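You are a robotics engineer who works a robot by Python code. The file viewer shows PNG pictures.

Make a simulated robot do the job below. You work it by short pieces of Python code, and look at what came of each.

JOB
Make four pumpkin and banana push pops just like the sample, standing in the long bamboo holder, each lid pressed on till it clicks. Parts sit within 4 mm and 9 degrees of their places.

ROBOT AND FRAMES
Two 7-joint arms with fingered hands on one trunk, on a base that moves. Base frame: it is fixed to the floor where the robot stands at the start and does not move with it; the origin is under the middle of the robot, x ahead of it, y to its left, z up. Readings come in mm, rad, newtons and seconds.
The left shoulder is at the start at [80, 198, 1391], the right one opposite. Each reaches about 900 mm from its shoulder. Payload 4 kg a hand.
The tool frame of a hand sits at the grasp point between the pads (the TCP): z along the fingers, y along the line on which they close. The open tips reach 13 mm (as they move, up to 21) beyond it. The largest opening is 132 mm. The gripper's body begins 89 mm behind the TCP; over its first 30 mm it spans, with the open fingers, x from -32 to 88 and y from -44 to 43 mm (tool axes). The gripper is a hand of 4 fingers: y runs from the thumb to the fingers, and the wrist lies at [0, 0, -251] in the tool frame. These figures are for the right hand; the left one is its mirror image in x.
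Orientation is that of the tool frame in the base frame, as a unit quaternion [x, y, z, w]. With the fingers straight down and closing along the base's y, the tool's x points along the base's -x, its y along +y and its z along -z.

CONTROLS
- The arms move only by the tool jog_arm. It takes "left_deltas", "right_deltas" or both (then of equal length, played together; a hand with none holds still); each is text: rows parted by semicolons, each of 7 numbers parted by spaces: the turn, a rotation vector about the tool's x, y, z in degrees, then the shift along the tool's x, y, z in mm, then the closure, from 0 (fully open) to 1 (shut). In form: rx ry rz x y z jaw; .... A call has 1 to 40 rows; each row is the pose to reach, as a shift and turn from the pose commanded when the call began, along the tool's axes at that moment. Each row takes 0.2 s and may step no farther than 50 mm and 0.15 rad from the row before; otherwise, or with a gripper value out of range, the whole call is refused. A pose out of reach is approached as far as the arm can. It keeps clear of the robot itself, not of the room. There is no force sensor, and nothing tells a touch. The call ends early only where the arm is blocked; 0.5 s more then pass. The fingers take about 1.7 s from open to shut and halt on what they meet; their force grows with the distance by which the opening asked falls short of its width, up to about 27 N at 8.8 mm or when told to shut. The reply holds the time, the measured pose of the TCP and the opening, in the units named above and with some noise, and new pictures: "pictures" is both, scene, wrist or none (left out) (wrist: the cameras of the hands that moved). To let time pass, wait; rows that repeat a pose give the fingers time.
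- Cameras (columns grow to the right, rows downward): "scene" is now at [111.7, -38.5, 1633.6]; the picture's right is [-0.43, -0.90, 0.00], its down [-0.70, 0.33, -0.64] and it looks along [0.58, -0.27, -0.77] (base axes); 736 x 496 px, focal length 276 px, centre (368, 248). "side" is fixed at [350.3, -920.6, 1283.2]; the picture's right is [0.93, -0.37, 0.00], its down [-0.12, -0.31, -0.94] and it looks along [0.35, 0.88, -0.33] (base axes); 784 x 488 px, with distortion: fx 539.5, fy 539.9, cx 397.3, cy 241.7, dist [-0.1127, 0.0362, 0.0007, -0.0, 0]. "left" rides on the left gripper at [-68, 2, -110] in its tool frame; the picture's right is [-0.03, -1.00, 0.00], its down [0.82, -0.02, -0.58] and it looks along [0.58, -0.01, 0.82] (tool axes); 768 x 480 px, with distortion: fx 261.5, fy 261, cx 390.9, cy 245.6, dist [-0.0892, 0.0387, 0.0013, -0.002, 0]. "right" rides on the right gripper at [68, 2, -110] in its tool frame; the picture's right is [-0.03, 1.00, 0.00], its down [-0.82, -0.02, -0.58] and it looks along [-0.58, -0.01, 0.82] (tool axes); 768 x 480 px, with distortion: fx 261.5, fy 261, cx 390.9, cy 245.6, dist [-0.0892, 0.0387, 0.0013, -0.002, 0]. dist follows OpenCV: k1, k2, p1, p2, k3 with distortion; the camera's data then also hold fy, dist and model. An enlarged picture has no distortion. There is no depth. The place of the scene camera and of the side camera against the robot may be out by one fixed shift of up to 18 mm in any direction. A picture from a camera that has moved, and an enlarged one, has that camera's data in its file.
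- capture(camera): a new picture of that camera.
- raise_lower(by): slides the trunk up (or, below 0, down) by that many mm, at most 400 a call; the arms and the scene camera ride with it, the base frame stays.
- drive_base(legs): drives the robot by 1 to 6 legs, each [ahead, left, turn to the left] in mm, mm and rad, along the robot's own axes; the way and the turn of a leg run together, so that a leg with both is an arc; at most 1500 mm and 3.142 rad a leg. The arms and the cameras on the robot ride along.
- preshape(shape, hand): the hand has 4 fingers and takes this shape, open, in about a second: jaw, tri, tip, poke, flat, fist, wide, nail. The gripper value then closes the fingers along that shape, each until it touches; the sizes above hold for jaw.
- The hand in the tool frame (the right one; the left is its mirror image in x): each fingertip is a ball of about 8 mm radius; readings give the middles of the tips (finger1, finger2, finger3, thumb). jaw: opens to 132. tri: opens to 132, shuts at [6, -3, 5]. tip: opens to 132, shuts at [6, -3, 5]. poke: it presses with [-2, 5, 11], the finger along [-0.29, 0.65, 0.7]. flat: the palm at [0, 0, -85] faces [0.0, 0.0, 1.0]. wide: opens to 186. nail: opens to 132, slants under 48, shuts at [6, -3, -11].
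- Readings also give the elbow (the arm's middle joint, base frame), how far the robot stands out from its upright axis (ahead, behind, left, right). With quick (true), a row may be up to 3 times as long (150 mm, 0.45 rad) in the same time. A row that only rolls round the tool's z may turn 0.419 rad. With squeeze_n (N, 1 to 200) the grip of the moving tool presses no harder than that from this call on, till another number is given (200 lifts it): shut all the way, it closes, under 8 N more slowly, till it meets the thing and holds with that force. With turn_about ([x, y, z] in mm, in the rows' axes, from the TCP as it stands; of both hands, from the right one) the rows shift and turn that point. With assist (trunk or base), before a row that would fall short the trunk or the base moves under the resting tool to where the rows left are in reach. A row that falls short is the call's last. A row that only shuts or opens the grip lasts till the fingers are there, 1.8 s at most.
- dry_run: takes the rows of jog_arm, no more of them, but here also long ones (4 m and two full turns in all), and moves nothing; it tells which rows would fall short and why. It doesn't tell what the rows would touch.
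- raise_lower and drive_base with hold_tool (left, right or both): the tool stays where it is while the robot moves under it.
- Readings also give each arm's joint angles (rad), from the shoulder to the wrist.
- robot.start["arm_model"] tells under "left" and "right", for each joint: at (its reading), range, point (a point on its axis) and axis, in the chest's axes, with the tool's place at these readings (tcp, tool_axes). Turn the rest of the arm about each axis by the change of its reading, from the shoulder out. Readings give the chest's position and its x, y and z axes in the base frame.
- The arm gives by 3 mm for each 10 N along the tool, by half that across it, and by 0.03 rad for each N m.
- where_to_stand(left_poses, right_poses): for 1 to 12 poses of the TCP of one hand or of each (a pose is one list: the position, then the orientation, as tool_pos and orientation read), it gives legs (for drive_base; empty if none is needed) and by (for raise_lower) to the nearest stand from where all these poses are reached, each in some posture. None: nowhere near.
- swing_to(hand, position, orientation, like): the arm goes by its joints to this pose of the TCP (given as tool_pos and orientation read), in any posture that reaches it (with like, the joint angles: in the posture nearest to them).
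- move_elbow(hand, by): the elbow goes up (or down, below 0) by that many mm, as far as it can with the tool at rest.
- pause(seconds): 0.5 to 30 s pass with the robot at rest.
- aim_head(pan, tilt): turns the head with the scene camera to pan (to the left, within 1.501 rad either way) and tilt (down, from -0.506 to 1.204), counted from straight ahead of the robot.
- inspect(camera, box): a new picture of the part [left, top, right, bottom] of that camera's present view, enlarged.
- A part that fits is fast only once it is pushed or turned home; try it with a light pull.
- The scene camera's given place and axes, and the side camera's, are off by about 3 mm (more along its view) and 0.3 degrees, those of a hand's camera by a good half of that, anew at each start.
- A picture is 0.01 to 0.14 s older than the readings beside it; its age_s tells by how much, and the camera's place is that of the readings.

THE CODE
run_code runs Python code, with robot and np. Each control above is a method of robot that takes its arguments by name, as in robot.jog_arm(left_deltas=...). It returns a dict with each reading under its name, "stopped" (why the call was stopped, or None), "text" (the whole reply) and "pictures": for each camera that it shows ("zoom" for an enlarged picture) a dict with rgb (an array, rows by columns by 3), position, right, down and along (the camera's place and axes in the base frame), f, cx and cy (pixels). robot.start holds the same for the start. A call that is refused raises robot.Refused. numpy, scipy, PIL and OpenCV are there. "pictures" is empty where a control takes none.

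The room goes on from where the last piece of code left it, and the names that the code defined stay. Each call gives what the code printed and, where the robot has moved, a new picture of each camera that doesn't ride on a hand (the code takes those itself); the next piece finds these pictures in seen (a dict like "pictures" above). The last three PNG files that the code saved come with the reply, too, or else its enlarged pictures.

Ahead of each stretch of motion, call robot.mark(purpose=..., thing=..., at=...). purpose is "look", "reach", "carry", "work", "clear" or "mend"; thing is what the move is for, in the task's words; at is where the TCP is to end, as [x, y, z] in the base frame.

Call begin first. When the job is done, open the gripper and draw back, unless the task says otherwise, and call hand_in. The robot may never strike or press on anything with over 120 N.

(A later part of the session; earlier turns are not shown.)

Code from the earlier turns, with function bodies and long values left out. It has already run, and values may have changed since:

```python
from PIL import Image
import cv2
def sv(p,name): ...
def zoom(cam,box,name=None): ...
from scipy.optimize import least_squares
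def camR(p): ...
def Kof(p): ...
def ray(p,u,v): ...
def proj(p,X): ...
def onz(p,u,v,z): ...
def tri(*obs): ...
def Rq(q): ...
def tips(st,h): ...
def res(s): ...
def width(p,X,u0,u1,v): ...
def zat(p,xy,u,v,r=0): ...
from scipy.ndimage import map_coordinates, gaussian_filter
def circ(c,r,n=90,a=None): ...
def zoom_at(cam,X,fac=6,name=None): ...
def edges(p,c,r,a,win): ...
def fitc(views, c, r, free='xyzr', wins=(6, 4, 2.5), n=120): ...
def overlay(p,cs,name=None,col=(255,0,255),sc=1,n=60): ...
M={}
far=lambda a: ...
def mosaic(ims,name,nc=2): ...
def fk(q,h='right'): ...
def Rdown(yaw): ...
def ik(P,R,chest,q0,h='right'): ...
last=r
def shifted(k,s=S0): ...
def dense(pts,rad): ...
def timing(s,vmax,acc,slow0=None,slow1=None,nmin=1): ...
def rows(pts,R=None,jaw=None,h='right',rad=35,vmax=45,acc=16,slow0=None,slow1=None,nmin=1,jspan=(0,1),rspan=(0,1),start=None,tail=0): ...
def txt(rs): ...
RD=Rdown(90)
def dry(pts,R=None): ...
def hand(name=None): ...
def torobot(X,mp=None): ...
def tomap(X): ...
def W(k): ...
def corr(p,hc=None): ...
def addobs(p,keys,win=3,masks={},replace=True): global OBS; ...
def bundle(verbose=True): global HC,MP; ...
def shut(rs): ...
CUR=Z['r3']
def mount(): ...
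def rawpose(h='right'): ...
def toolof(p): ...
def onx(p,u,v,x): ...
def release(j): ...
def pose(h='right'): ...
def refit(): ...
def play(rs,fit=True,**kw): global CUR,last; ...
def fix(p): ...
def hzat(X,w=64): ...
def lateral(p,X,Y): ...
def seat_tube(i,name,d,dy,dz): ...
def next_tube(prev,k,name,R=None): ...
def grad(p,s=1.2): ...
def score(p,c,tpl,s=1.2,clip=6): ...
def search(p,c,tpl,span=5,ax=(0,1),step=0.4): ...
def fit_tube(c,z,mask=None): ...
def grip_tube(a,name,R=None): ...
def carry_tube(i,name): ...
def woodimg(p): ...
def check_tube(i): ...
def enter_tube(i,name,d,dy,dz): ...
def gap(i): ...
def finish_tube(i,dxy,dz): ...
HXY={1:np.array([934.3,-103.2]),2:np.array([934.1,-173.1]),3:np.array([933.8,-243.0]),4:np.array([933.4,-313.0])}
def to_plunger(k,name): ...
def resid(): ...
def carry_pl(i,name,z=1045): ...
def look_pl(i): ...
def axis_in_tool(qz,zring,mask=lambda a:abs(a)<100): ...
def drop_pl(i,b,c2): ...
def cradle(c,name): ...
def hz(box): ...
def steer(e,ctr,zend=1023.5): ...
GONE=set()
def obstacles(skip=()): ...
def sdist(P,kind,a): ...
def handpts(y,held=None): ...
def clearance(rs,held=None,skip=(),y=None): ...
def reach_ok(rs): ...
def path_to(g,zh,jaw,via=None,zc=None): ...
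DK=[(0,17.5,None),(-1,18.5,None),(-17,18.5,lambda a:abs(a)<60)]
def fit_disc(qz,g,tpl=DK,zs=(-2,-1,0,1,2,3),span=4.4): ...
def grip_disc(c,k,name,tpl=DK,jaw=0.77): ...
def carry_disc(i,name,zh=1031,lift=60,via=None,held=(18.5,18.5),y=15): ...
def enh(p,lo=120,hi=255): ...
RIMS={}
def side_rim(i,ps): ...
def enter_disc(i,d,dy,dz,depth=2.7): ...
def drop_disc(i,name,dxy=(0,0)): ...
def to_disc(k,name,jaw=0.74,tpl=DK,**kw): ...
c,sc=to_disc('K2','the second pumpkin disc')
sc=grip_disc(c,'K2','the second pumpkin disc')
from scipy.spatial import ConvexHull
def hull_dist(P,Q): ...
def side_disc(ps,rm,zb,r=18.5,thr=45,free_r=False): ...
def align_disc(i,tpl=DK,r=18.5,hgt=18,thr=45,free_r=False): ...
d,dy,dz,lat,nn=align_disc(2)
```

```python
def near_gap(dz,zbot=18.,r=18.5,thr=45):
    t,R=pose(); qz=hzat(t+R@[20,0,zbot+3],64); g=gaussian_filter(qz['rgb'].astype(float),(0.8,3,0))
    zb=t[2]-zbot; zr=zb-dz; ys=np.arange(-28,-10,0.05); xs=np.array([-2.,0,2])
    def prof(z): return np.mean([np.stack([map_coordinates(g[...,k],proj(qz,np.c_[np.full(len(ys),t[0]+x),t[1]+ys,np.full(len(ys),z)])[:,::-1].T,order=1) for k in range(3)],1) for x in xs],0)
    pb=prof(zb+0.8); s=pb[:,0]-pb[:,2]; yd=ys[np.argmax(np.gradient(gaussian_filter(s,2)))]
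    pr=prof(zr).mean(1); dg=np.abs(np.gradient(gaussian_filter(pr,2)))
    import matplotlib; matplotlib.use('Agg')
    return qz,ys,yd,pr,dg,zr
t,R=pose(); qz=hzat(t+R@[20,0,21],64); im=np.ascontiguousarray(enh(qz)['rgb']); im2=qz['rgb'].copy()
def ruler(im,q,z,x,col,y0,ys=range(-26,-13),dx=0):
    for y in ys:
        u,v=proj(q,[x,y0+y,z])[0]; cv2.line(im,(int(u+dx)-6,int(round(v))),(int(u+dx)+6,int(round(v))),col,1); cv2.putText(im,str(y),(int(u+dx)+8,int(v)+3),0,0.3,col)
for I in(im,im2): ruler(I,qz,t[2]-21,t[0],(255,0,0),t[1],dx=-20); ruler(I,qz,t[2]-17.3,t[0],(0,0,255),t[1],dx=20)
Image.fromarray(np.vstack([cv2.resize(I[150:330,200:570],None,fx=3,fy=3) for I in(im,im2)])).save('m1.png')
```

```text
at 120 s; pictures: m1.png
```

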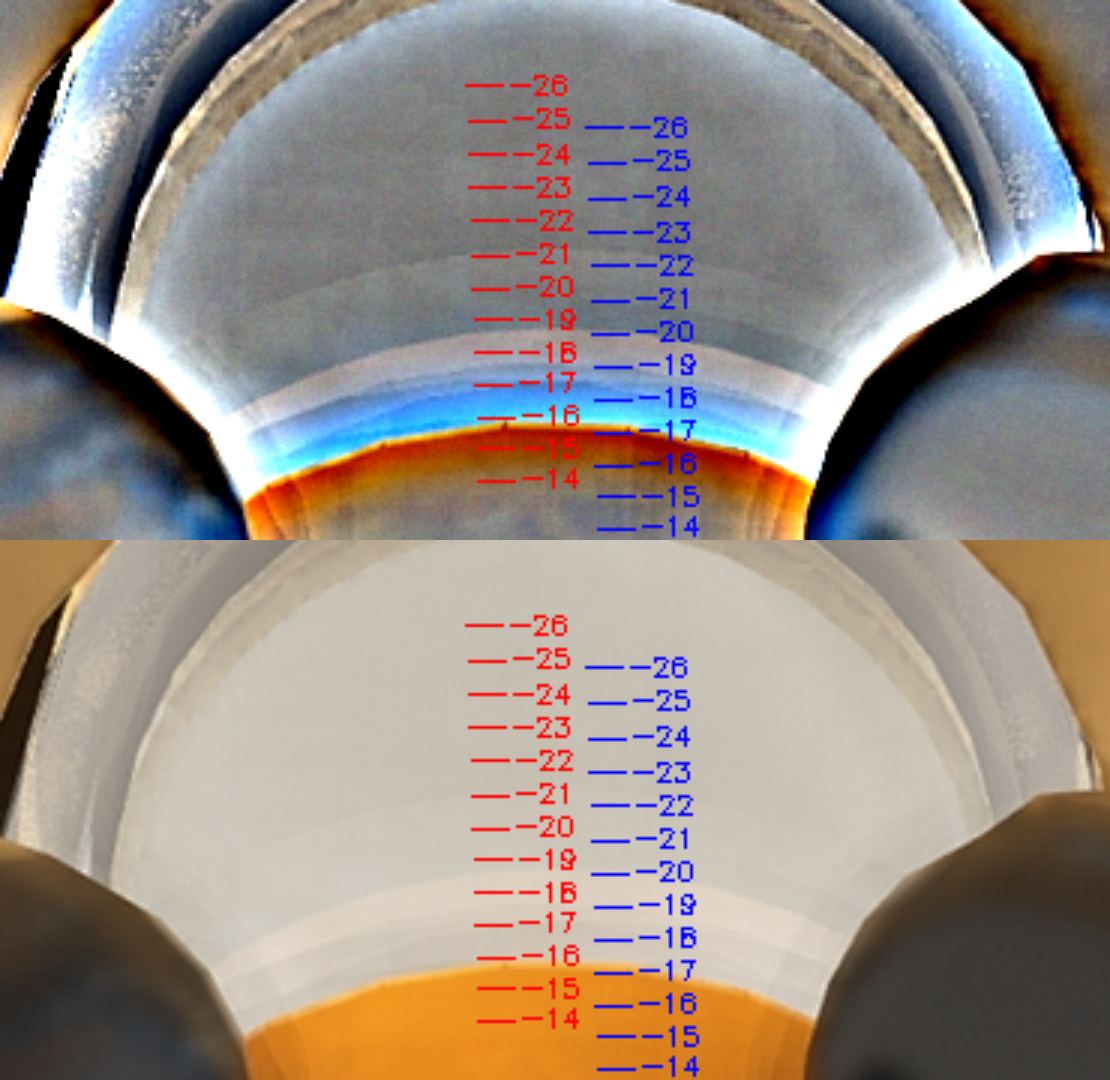

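```python
def near_edges(dz,zbot=18.,r=18.5):
    t,R=pose(); qz=hzat(t+R@[20,0,zbot+3],64); g=gaussian_filter(qz['rgb'].astype(float),(0.7,0.7,0))
    zb=t[2]-zbot; zr=zb-dz; a=np.radians(np.linspace(-108,-72,60)); sh=np.arange(-3,6,0.05)
    def prof(z,rr,ch): return np.array([map_coordinates(ch,proj(qz,circ((t[0],t[1]+s,z),rr,a=a))[:,::-1].T,order=1).mean() for s in sh])
    st_=lambda p: np.gradient(gaussian_filter(p,2.5))
    yd=sh[np.argmax(st_(prof(zb+0.8,r,g[...,0]-g[...,2])))]
    w=np.clip(st_(prof(zr,22.5,g[...,2])),-0.3,0.3)+np.clip(st_(prof(zr,20.0,g[...,2])),-0.3,0.3); m=abs(sh-yd)<1.7
    yr=sh[m][np.argmax(w[m])]; print('near edges: disc y',round(yd,2),'rim y',round(yr,2),'strength',round(w[m].max(),2)); return yr-yd,qz,(t[0],t[1]+yr,zr)
dyh,_,_=near_edges(dz)
def enter_disc(i,dxy,dz,depth=2.7):
    t,R=pose(); c=t+[dxy[0],dxy[1],0]
    play(rows([c+[0,0,-0.8],c+[0,0,-dz-depth]],rad=0.8,vmax=3,acc=2)); HXY[i]=pose()[0][:2]
    t,R=pose(); H=M['H%d'%i]; ps=zoom_at('side',H[:3]+[0,0,45],fac=8); qz=hzat(t+R@[0,0,15],80); rm=side_rim(i,ps)
    db,rr,n,e,im=side_disc(ps,rm,rm[2]-depth); print('in by',round(rm[2]-db[2],1),'lat',round(lateral(ps,db,rm)[1],2),n,round(e,2))
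    mosaic([qz['rgb'],im],'m1')
enter_disc(2,(-1.1,0.6),dz)
```

```text
near edges: disc y 1.1 rim y 1.25 strength 0.6
t 121.4 n 3 cmd [ 931.9 -173.  1025.2] cam- [ 0.1  0.4 -1.1] raw- [ 0.8  0.1 -0.4] tilt [-0.01, -0.06, 0.13] open 18.3 q6 2.365 
in by 1.2 lat -0.93 267 0.32
at 121 s; pictures: scene, side, m1.png
```

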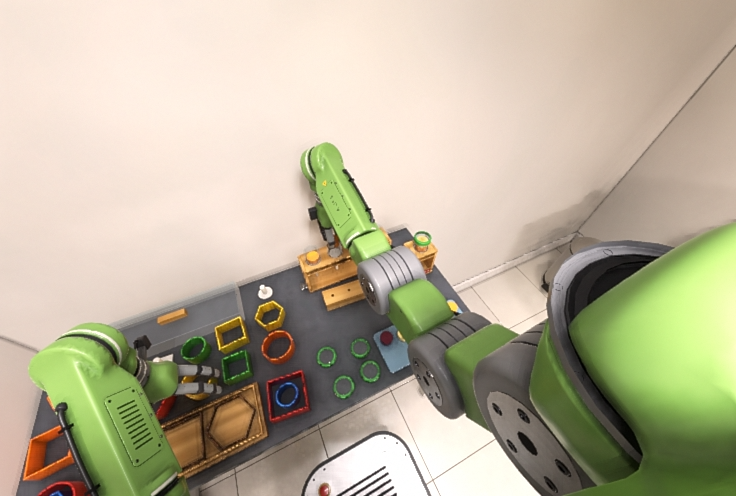

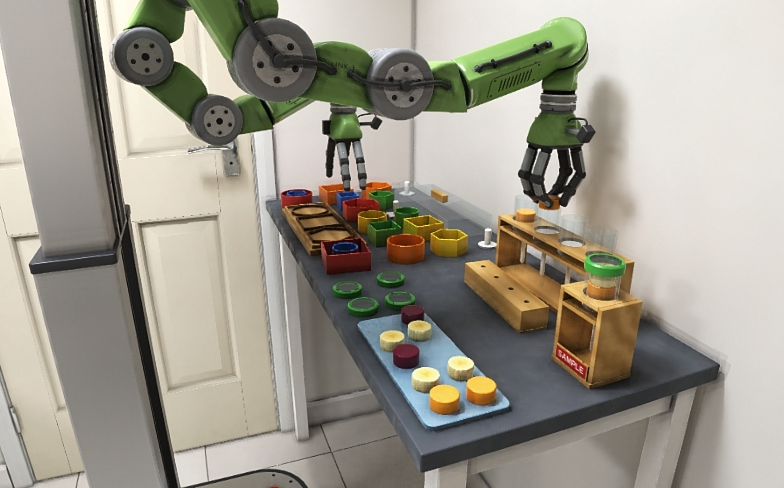

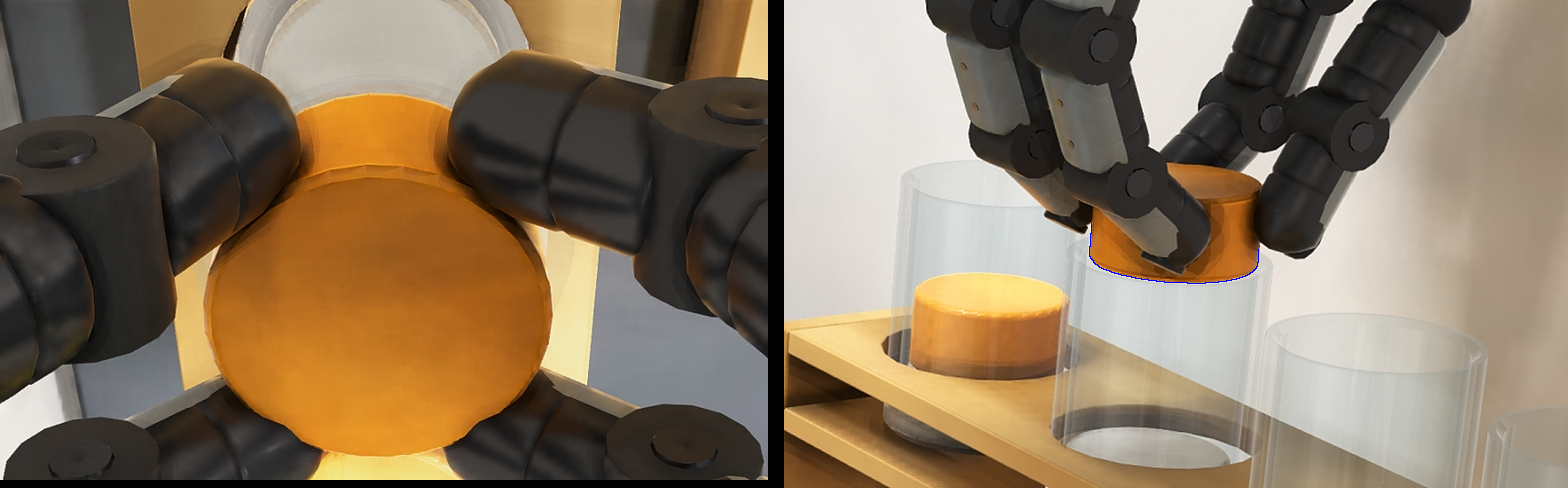

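```python
drop_disc(2,'the second pumpkin disc')
def save_rims(ids):
    for i in ids:
        H=M['H%d'%i]; ps=zoom_at('side',H[:3]+[0,0,45],fac=8); RIMS[i]=search(enh(ps),H[:3]+[0,0,42.5],[(0,22.5,None),(0,20,None)],2,ax=(0,2))[0]; print(i,RIMS[i]-H[:3])
save_rims([3,4])
```

```text
t 122.7 n 1 cmd [ 931.9 -173.  1025.1] cam- [ 0.2  0.1 -1. ] raw- [ 0.8 -0.2 -0.2] tilt [0.04, -0.09, 0.14] open 35.0 q6 2.365 
3 [ 0.4  0.  42.6]
4 [-0.6  0.  43. ]
at 123 s; pictures: scene, side, m1.png
```

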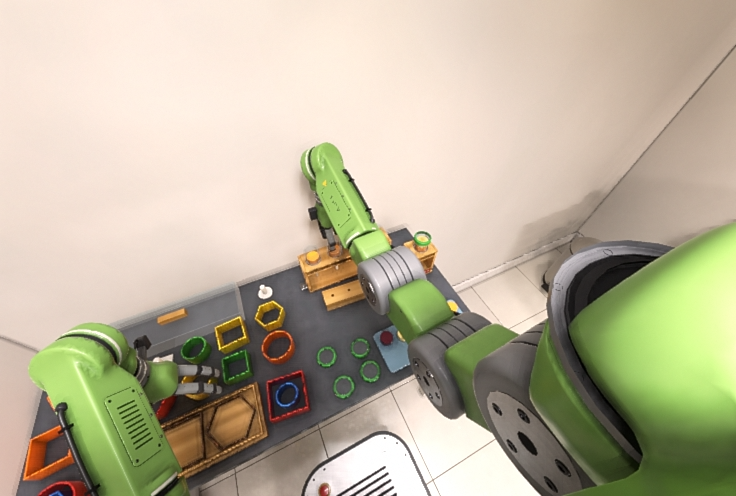

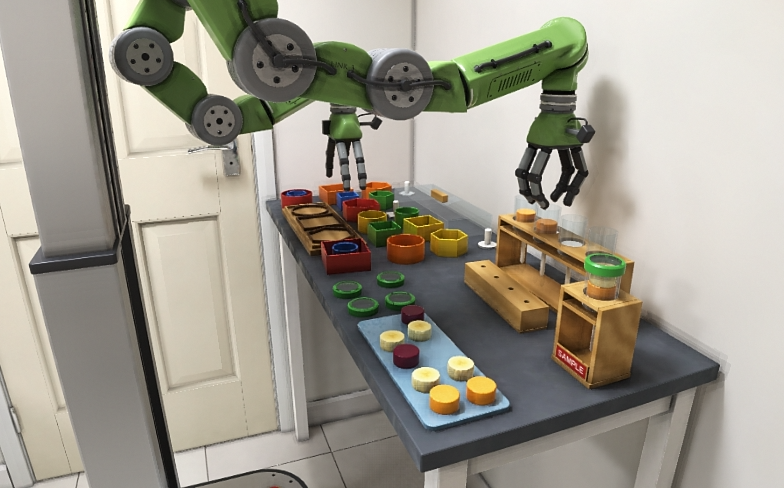

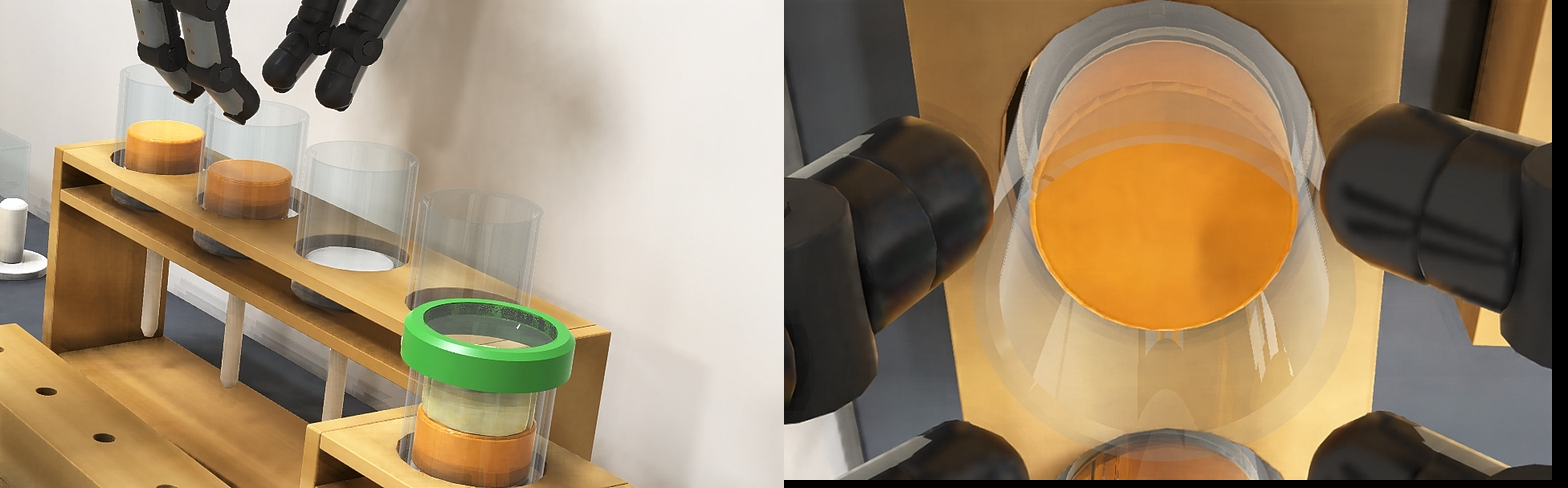

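```python
c,sc=to_disc('K3','the third pumpkin disc',jaw=0.77)
q2=hzat(W('K4'),80); c4,s4=fit_disc(q2,W('K4')[:3]+c-W('K3')[:3],[(0,17.5,None),(-1,18.5,None)],zs=(0,),span=3); print(c4-c)
mosaic([overlay(q2,[(*c4,17.5)],n=24),CUR['rgb']],'m1')
```

```text
clear [('tube2', 6.1), ('K3', 10.1), ('K4', 11.9), ('tube3', 19.5)]
t 125.8 n 13 cmd [ 655.8 -432.5  897.1] cam- [-0.3 -0.2  0.5] raw- [-0.  -1.7  1.1] tilt [0.05, -0.04, 0.11] open 28.7 q6 2.182 
disc [ 656.1 -429.5  876.1] [1070, 1121, 1085, 976, 915]
disc [ 605.4 -428.4  876.1] [418]
[-50.7   1.1  -0. ]
at 126 s; pictures: scene, side, m3.png, m1.png
```

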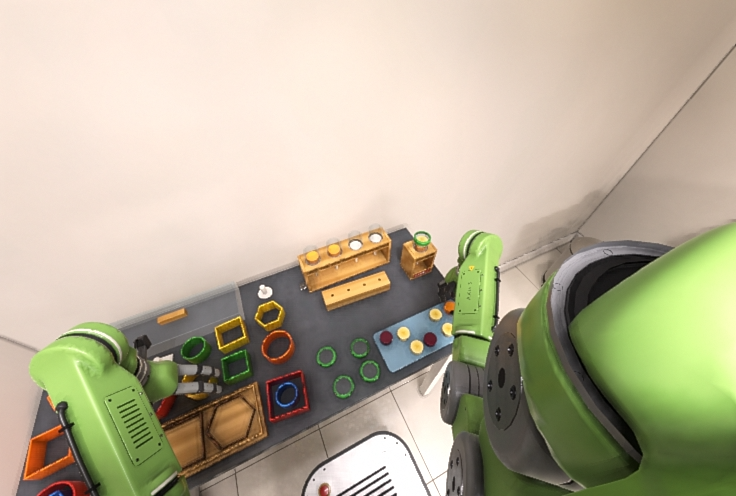

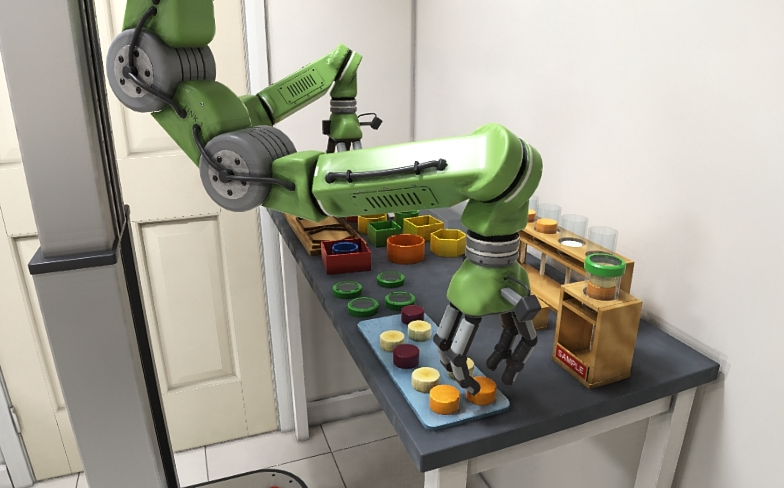

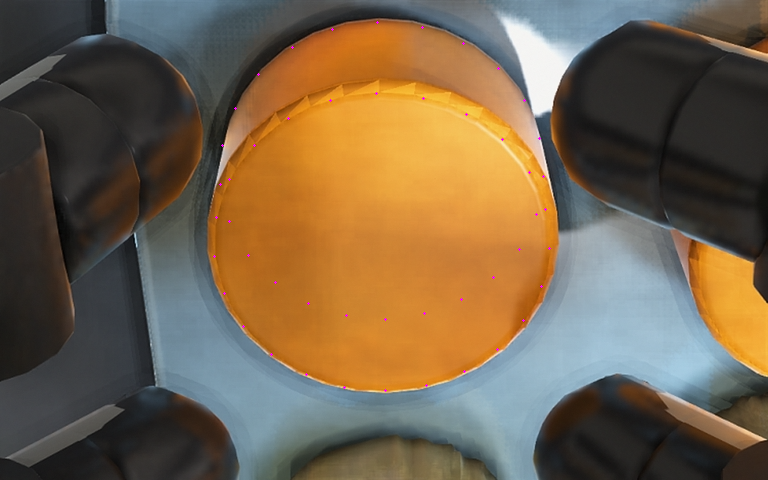

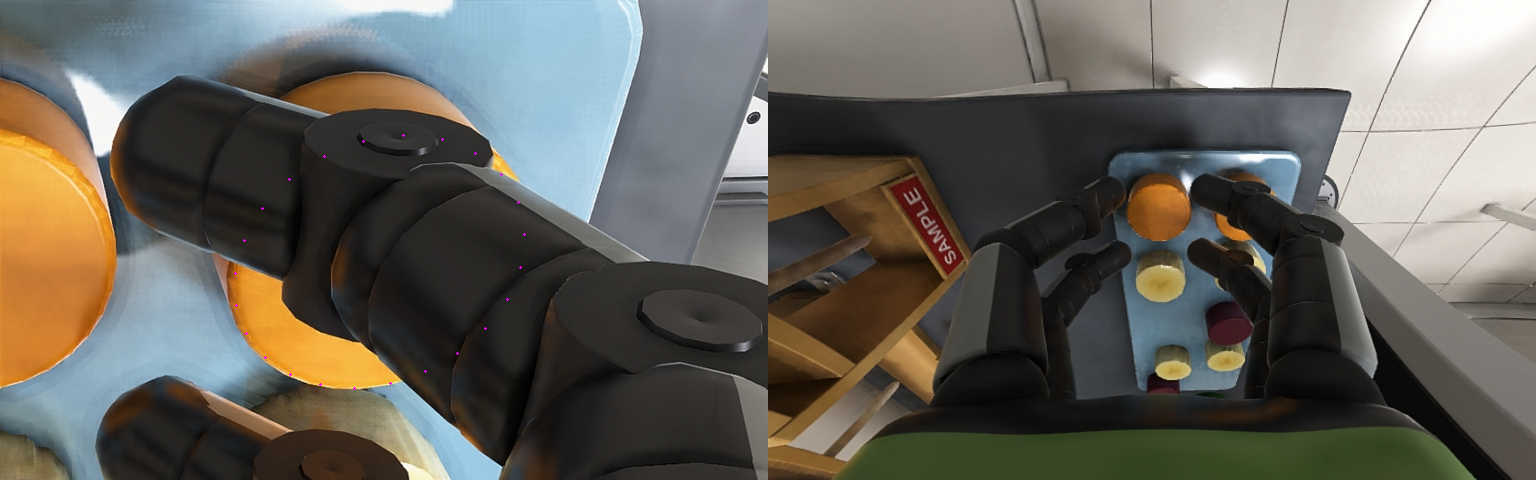

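```python
def align_disc(i,tpl=DK,r=18.5,hgt=18,thr=45,free_r=False):
    t,R=pose(); H=M['H%d'%i]; ps=zoom_at('side',H[:3]+[0,0,50],fac=8); rm=RIMS[i]
    db,rr,n,e,im=side_disc(ps,rm,rm[2]+t[2]-19.5-1007.4,r,thr,free_r)
    nn,lat=lateral(ps,db,rm); dz=db[2]-rm[2]; print('side: bottom above rim',round(dz,1),'lat',round(lat,2),'r',round(rr,1),n,round(e,2))
    qz=hzat(t+R@[0,0,30],90); c,sc=search(qz,t+R@[-1.2,0,0],tpl,3); print('disc in tool',R.T@(c-t),sc)
    hh,s2=search(woodimg(qz),[c[0],c[1],c[2]-hgt-dz-42.5],[(0,23.3,lambda a:abs(a)<80)],3)
    dy,q2,rc=near_edges(dz,hgt,r); dx=(-lat-nn[1]*dy)/nn[0]; print('-> dx',round(dx,2),'dy',round(dy,2),' hole-disc',hh[:2]-c[:2])
    mosaic([overlay(enh(q2),[(*rc,22.5),(*rc,20)],n=40),overlay(dict(ps,rgb=im),[(*db,rr-.8),(*rm,22.5)],n=24),qz['rgb']],'m1'); return np.array([dx,dy]),dz
sc=grip_disc(c+[0.3,0,0.3],'K3','the third pumpkin disc',jaw=0.795); assert sc>700 and 12<last['right_opening']<24
HXY[3]=np.array([932.8,-243.0])
carry_disc(3,'the third pumpkin disc into its tube'); dxy,dz=align_disc(3)
```

```text
clear [('K4', 1.0), ('B4', 10.1), ('B3', 15.2), ('R2', 65.7)]
t 127.8 n 5 cmd [ 656.3 -431.6  876.7] cam- [-2.1 -1.6 -0.7] raw- [-0.5 -1.1 -0.5] tilt [0.01, -0.08, 0.16] open 15.4 q6 2.103 
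[[18.7, 13.1, 5.1], [-18.2, 16.1, 5.2], [-18.2, -16.1, 5.0], [19.6, -14.5, 4.5]]
disc in tool [-1.9 -0.5  0. ] 1045
clear [('K4', 5.1), ('tube3', 5.1), ('B3', 12.4), ('B4', 13.6)]
t 130.7 n 13 cmd [ 932.8 -243.  1031. ] cam- [ 0.1  0.3 -0.5] raw- [-0.9 -1.  -0.5] tilt [0.07, 0.02, 0.17] open 14.9 q6 2.386 
side: bottom above rim 6.7 lat 0.9 r 18.5 195 0.32
disc in tool [-1.4 -1.8 -0. ] 672
near edges: disc y 0.9 rim y 1.5 strength 0.46
-> dx -0.67 dy 0.6  hole-disc [-0.4 -0.1]
at 131 s; pictures: scene, side, m2.png, m1.png
```

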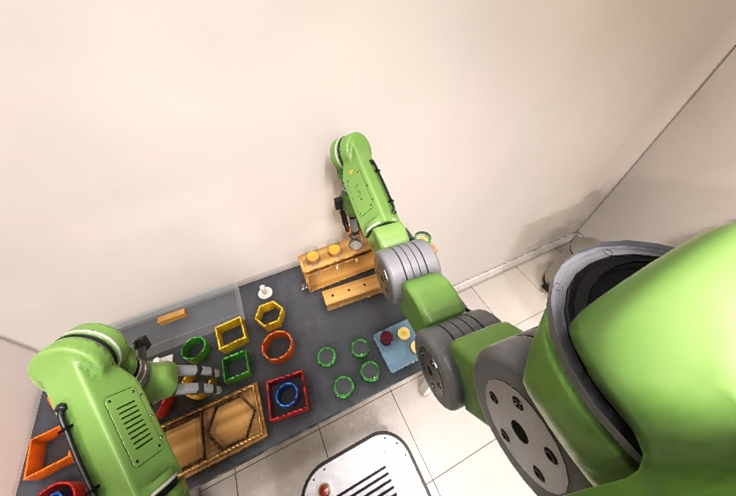

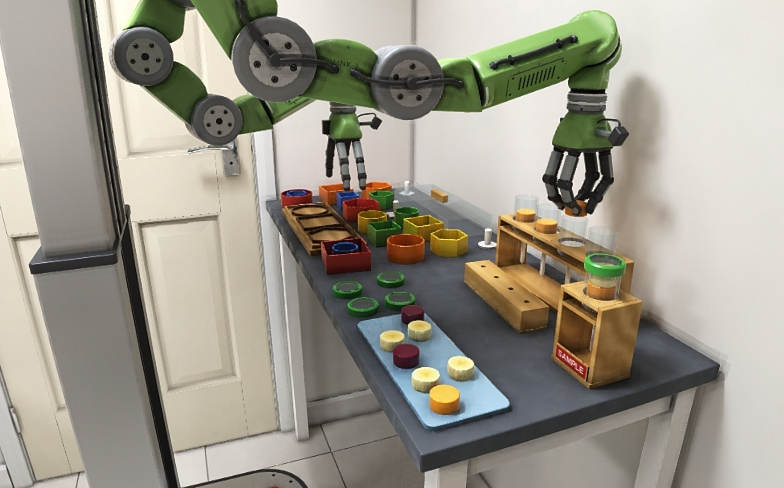

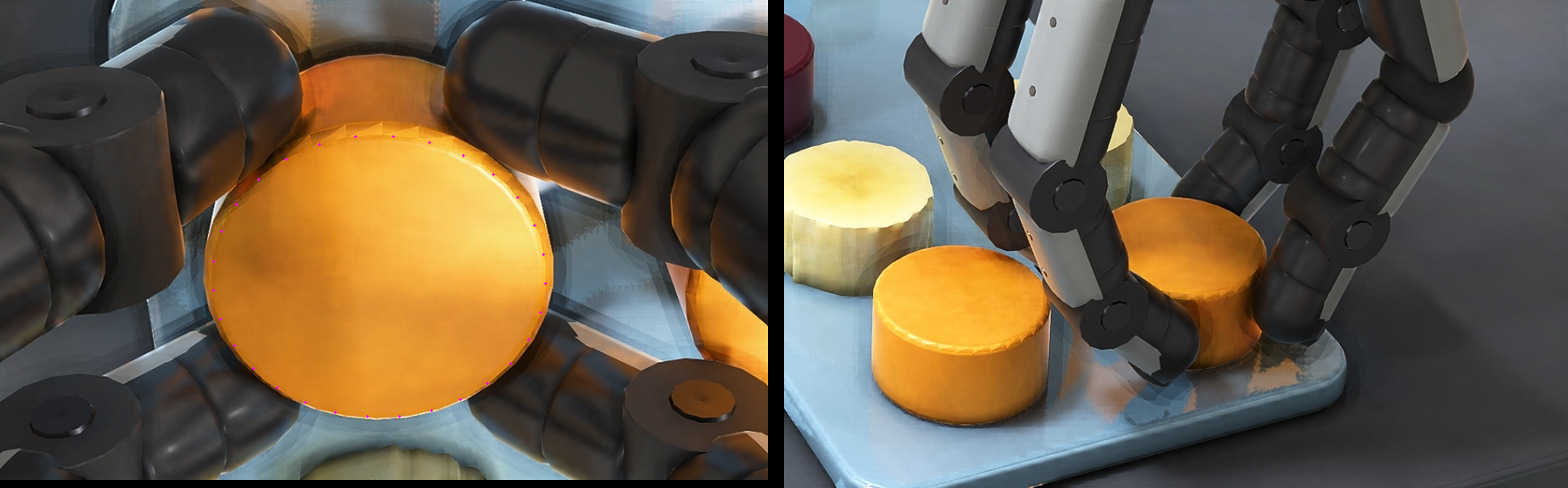

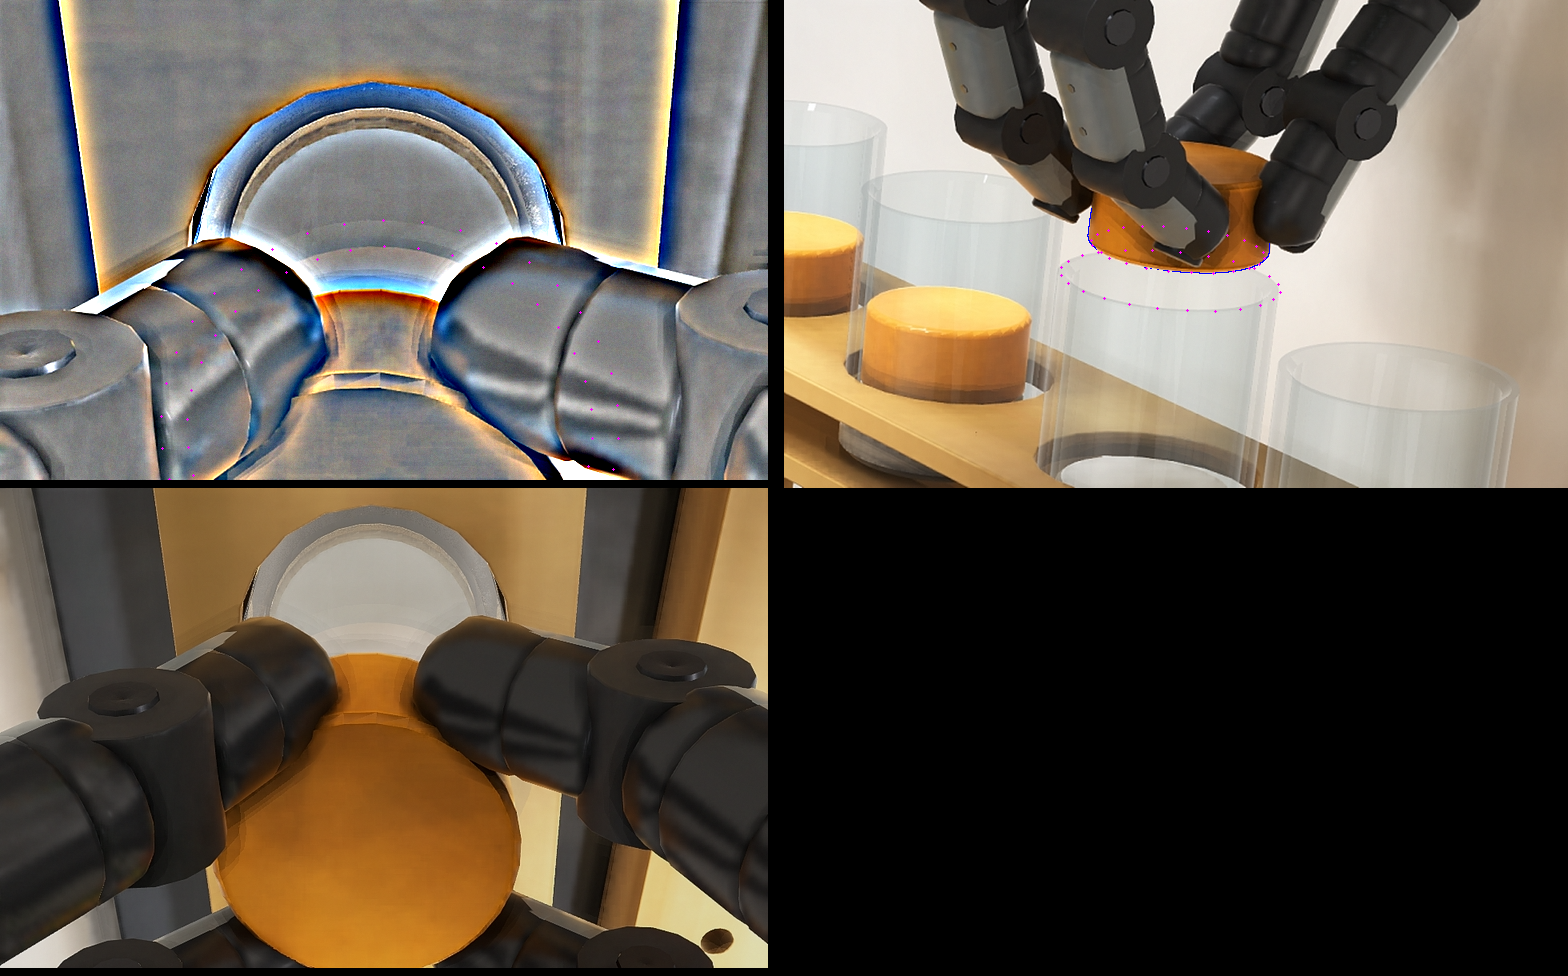

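```python
def enter_disc(i,dxy,zend=1024.5,r=18.5,thr=45,zbot=18):
    t,R=pose(); c=t+[dxy[0]-0.2,dxy[1]+0.2,0]
    play(rows([c+[0,0,-0.8],[c[0],c[1],zend]],rad=0.8,vmax=3,acc=2)); HXY[i]=pose()[0][:2]
    t,R=pose(); H=M['H%d'%i]; ps=zoom_at('side',H[:3]+[0,0,45],fac=8); rm=RIMS[i]
    db,rr,n,e,im=side_disc(ps,rm,rm[2]+zend-1008.5-zbot,r,thr); nn,lat=lateral(ps,db,rm); print('in by',round(rm[2]-db[2],1),'lat',round(lat,2),n,round(e,2))
    qz=hzat(t+R@[10,0,15],64); mosaic([qz['rgb'],overlay(dict(ps,rgb=im),[(*rm,22.5)],n=16)],'m1')
enter_disc(3,dxy,zbot=15)
```

```text
t 132.2 n 3 cmd [ 931.9 -242.2 1024.6] cam- [-0.2 -0.2  1.1] raw- [-0.8 -0.2  0.3] tilt [0.03, -0.13, 0.13] open 14.9 q6 2.365 
in by 0.9 lat 0.45 284 0.31
at 132 s; pictures: scene, side, m1.png
```

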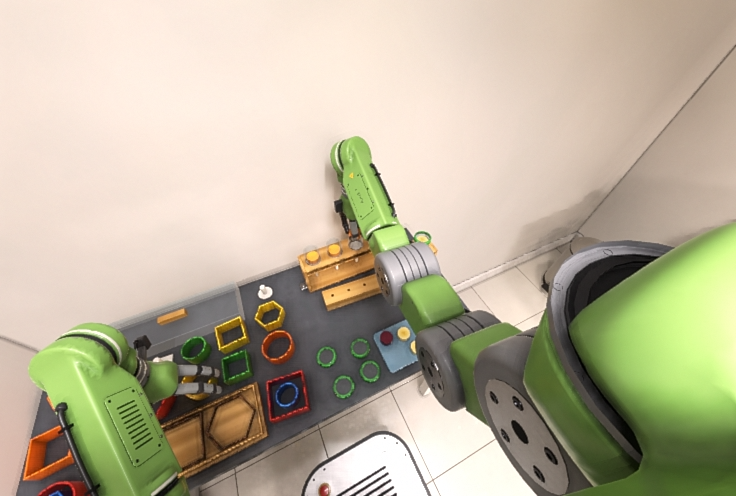

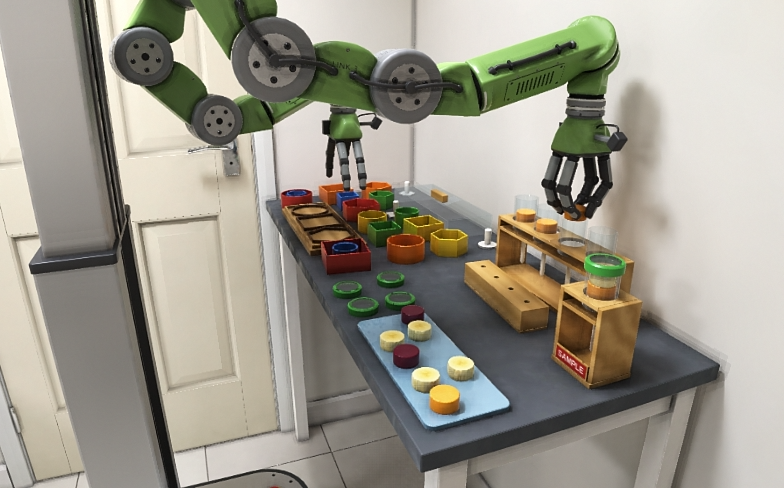

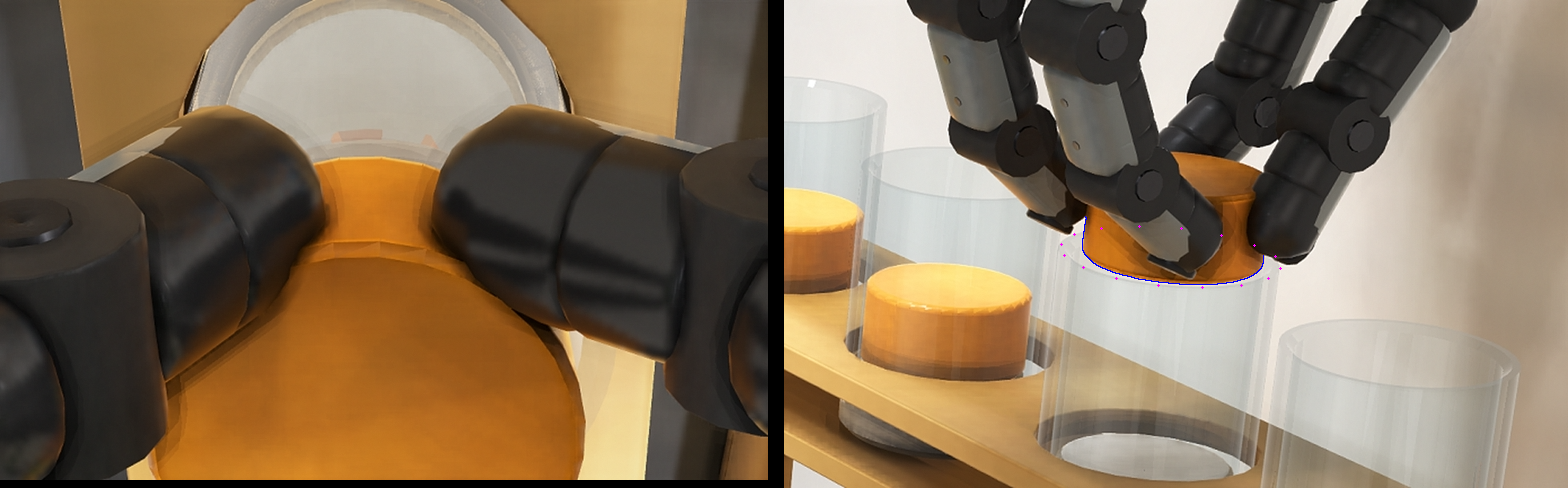

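```python
drop_disc(3,'the third pumpkin disc')
```

```text
t 133.6 n 1 cmd [ 931.8 -242.2 1024.6] cam- [-0.2 -0.2  1.1] raw- [-0.7 -0.2  0.4] tilt [0.02, -0.12, 0.13] open 34.2 q6 2.365
at 134 s; pictures: scene, side, m1.png
```

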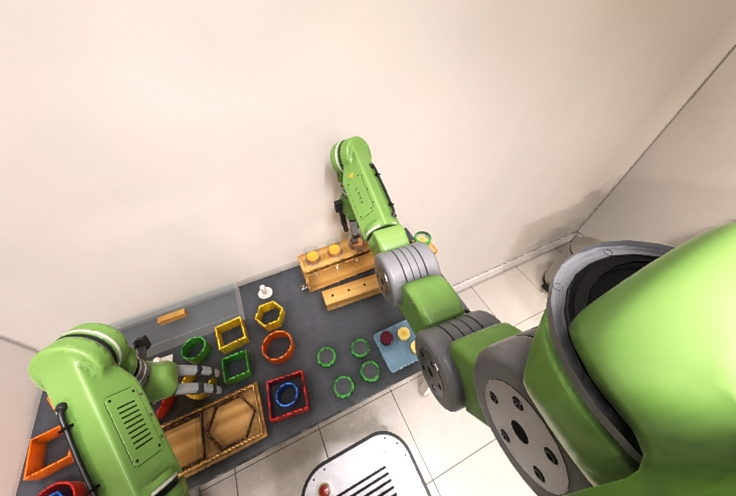

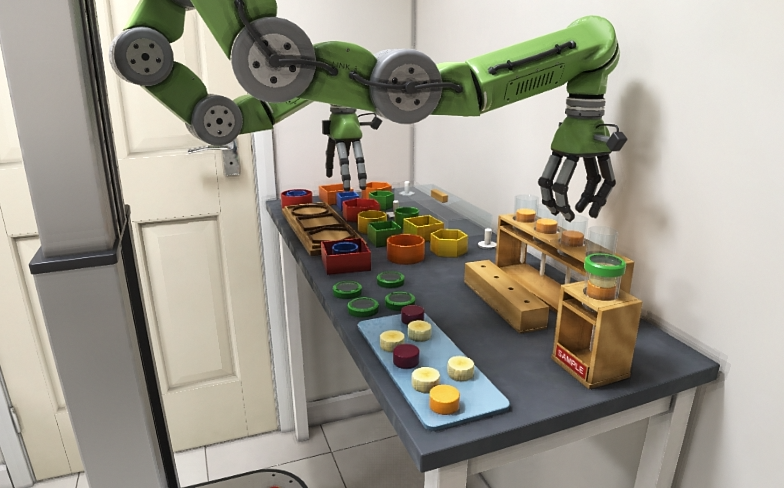

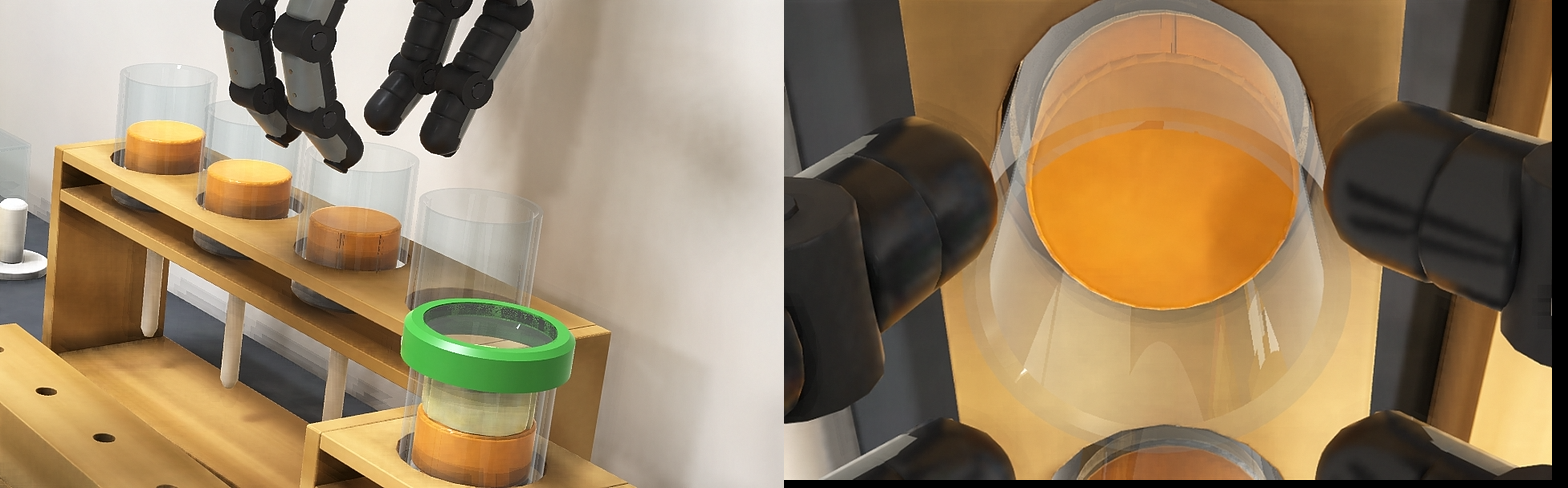

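```python
SQ=4
def grip_disc(c,k,name,tpl=DK,jaw=0.77):
    r=resid()*0.4; g=np.array([c[0]+r[0],c[1]+r[1]-1.5,c[2]+r[2]+0.6]); GONE.add(k)
    rs=rows([g+[0,0,10],g],R=RD,vmax=11,acc=7,rad=6)
    for x in rs: x[6]=jaw
    clearance(rs)
    robot.mark(purpose='reach',thing=name,at=g.tolist())
    play(shut(rs),squeeze_n=SQ); print(last['right_fingertips'])
    t,R=pose(); qz=hzat(t+R@[0,0,5],80); c2,sc=search(qz,t+R@[-1.5,0,0.6],tpl,3); print('disc in tool',R.T@(c2-t),sc)
    mosaic([overlay(qz,[(*c2,tpl[0][1])],n=30),zoom_at('side',tomap(t))['rgb']],'m2'); return sc
M['K4'][:2]+=[0,2.5]; M['B4'][:2]+=[0,1.5]
c,sc=to_disc('K4','the fourth pumpkin disc',jaw=0.77); assert sc>900
sc=grip_disc(c,'K4','the fourth pumpkin disc'); assert sc>700 and 12<last['right_opening']<24
HXY[4]=np.array([931.6,-312.4])
carry_disc(4,'the fourth pumpkin disc into its tube'); dxy,dz=align_disc(4)
```

```text
clear [('tube3', 5.7), ('K4', 10.1), ('B4', 14.8), ('tube4', 21.1)]
t 136.6 n 13 cmd [ 605.  -429.2  896.9] cam- [-1.4  0.4 -1.1] raw- [-1.9 -0.6  0.1] tilt [0.08, -0.05, 0.17] open 29.6 q6 2.199 
disc [ 607.1 -430.2  876.1] [1018, 1036, 1030, 878, 836]
clear [('B4', 9.3), ('B3', 14.1), ('R2', 65.6), ('B2', 109.8)]
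t 138.7 n 5 cmd [ 606.3 -431.7  876.5] cam- [-1.4  0.9  0.3] raw- [-1.  -0.2  0.9] tilt [-0.01, -0.07, 0.14] open 13.2 q6 2.122 
[[18.1, 15.0, 4.3], [-18.2, 14.8, 5.0], [-17.6, -15.1, 4.5], [19.2, -14.2, 6.5]]
disc in tool [-1.6 -0.1  0.6] 993
clear [('tube4', 5.1), ('B4', 5.7), ('B3', 17.6), ('tube3', 29.5)]
t 141.7 n 13 cmd [ 931.6 -312.4 1031. ] cam- [-0.7  0.1  0.4] raw- [-0.7 -0.2  0.1] tilt [0.0, 0.01, 0.15] open 13.9 q6 2.33 
side: bottom above rim 5.1 lat -1.68 r 18.5 321 0.34
disc in tool [-1.2 -0.  -0. ] 942
near edges: disc y 0.9 rim y -0.2 strength 0.49
-> dx 1.27 dy -1.1  hole-disc [ 1.5 -1.7]
at 142 s; pictures: scene, side, m3.png, m2.png, m1.png
```

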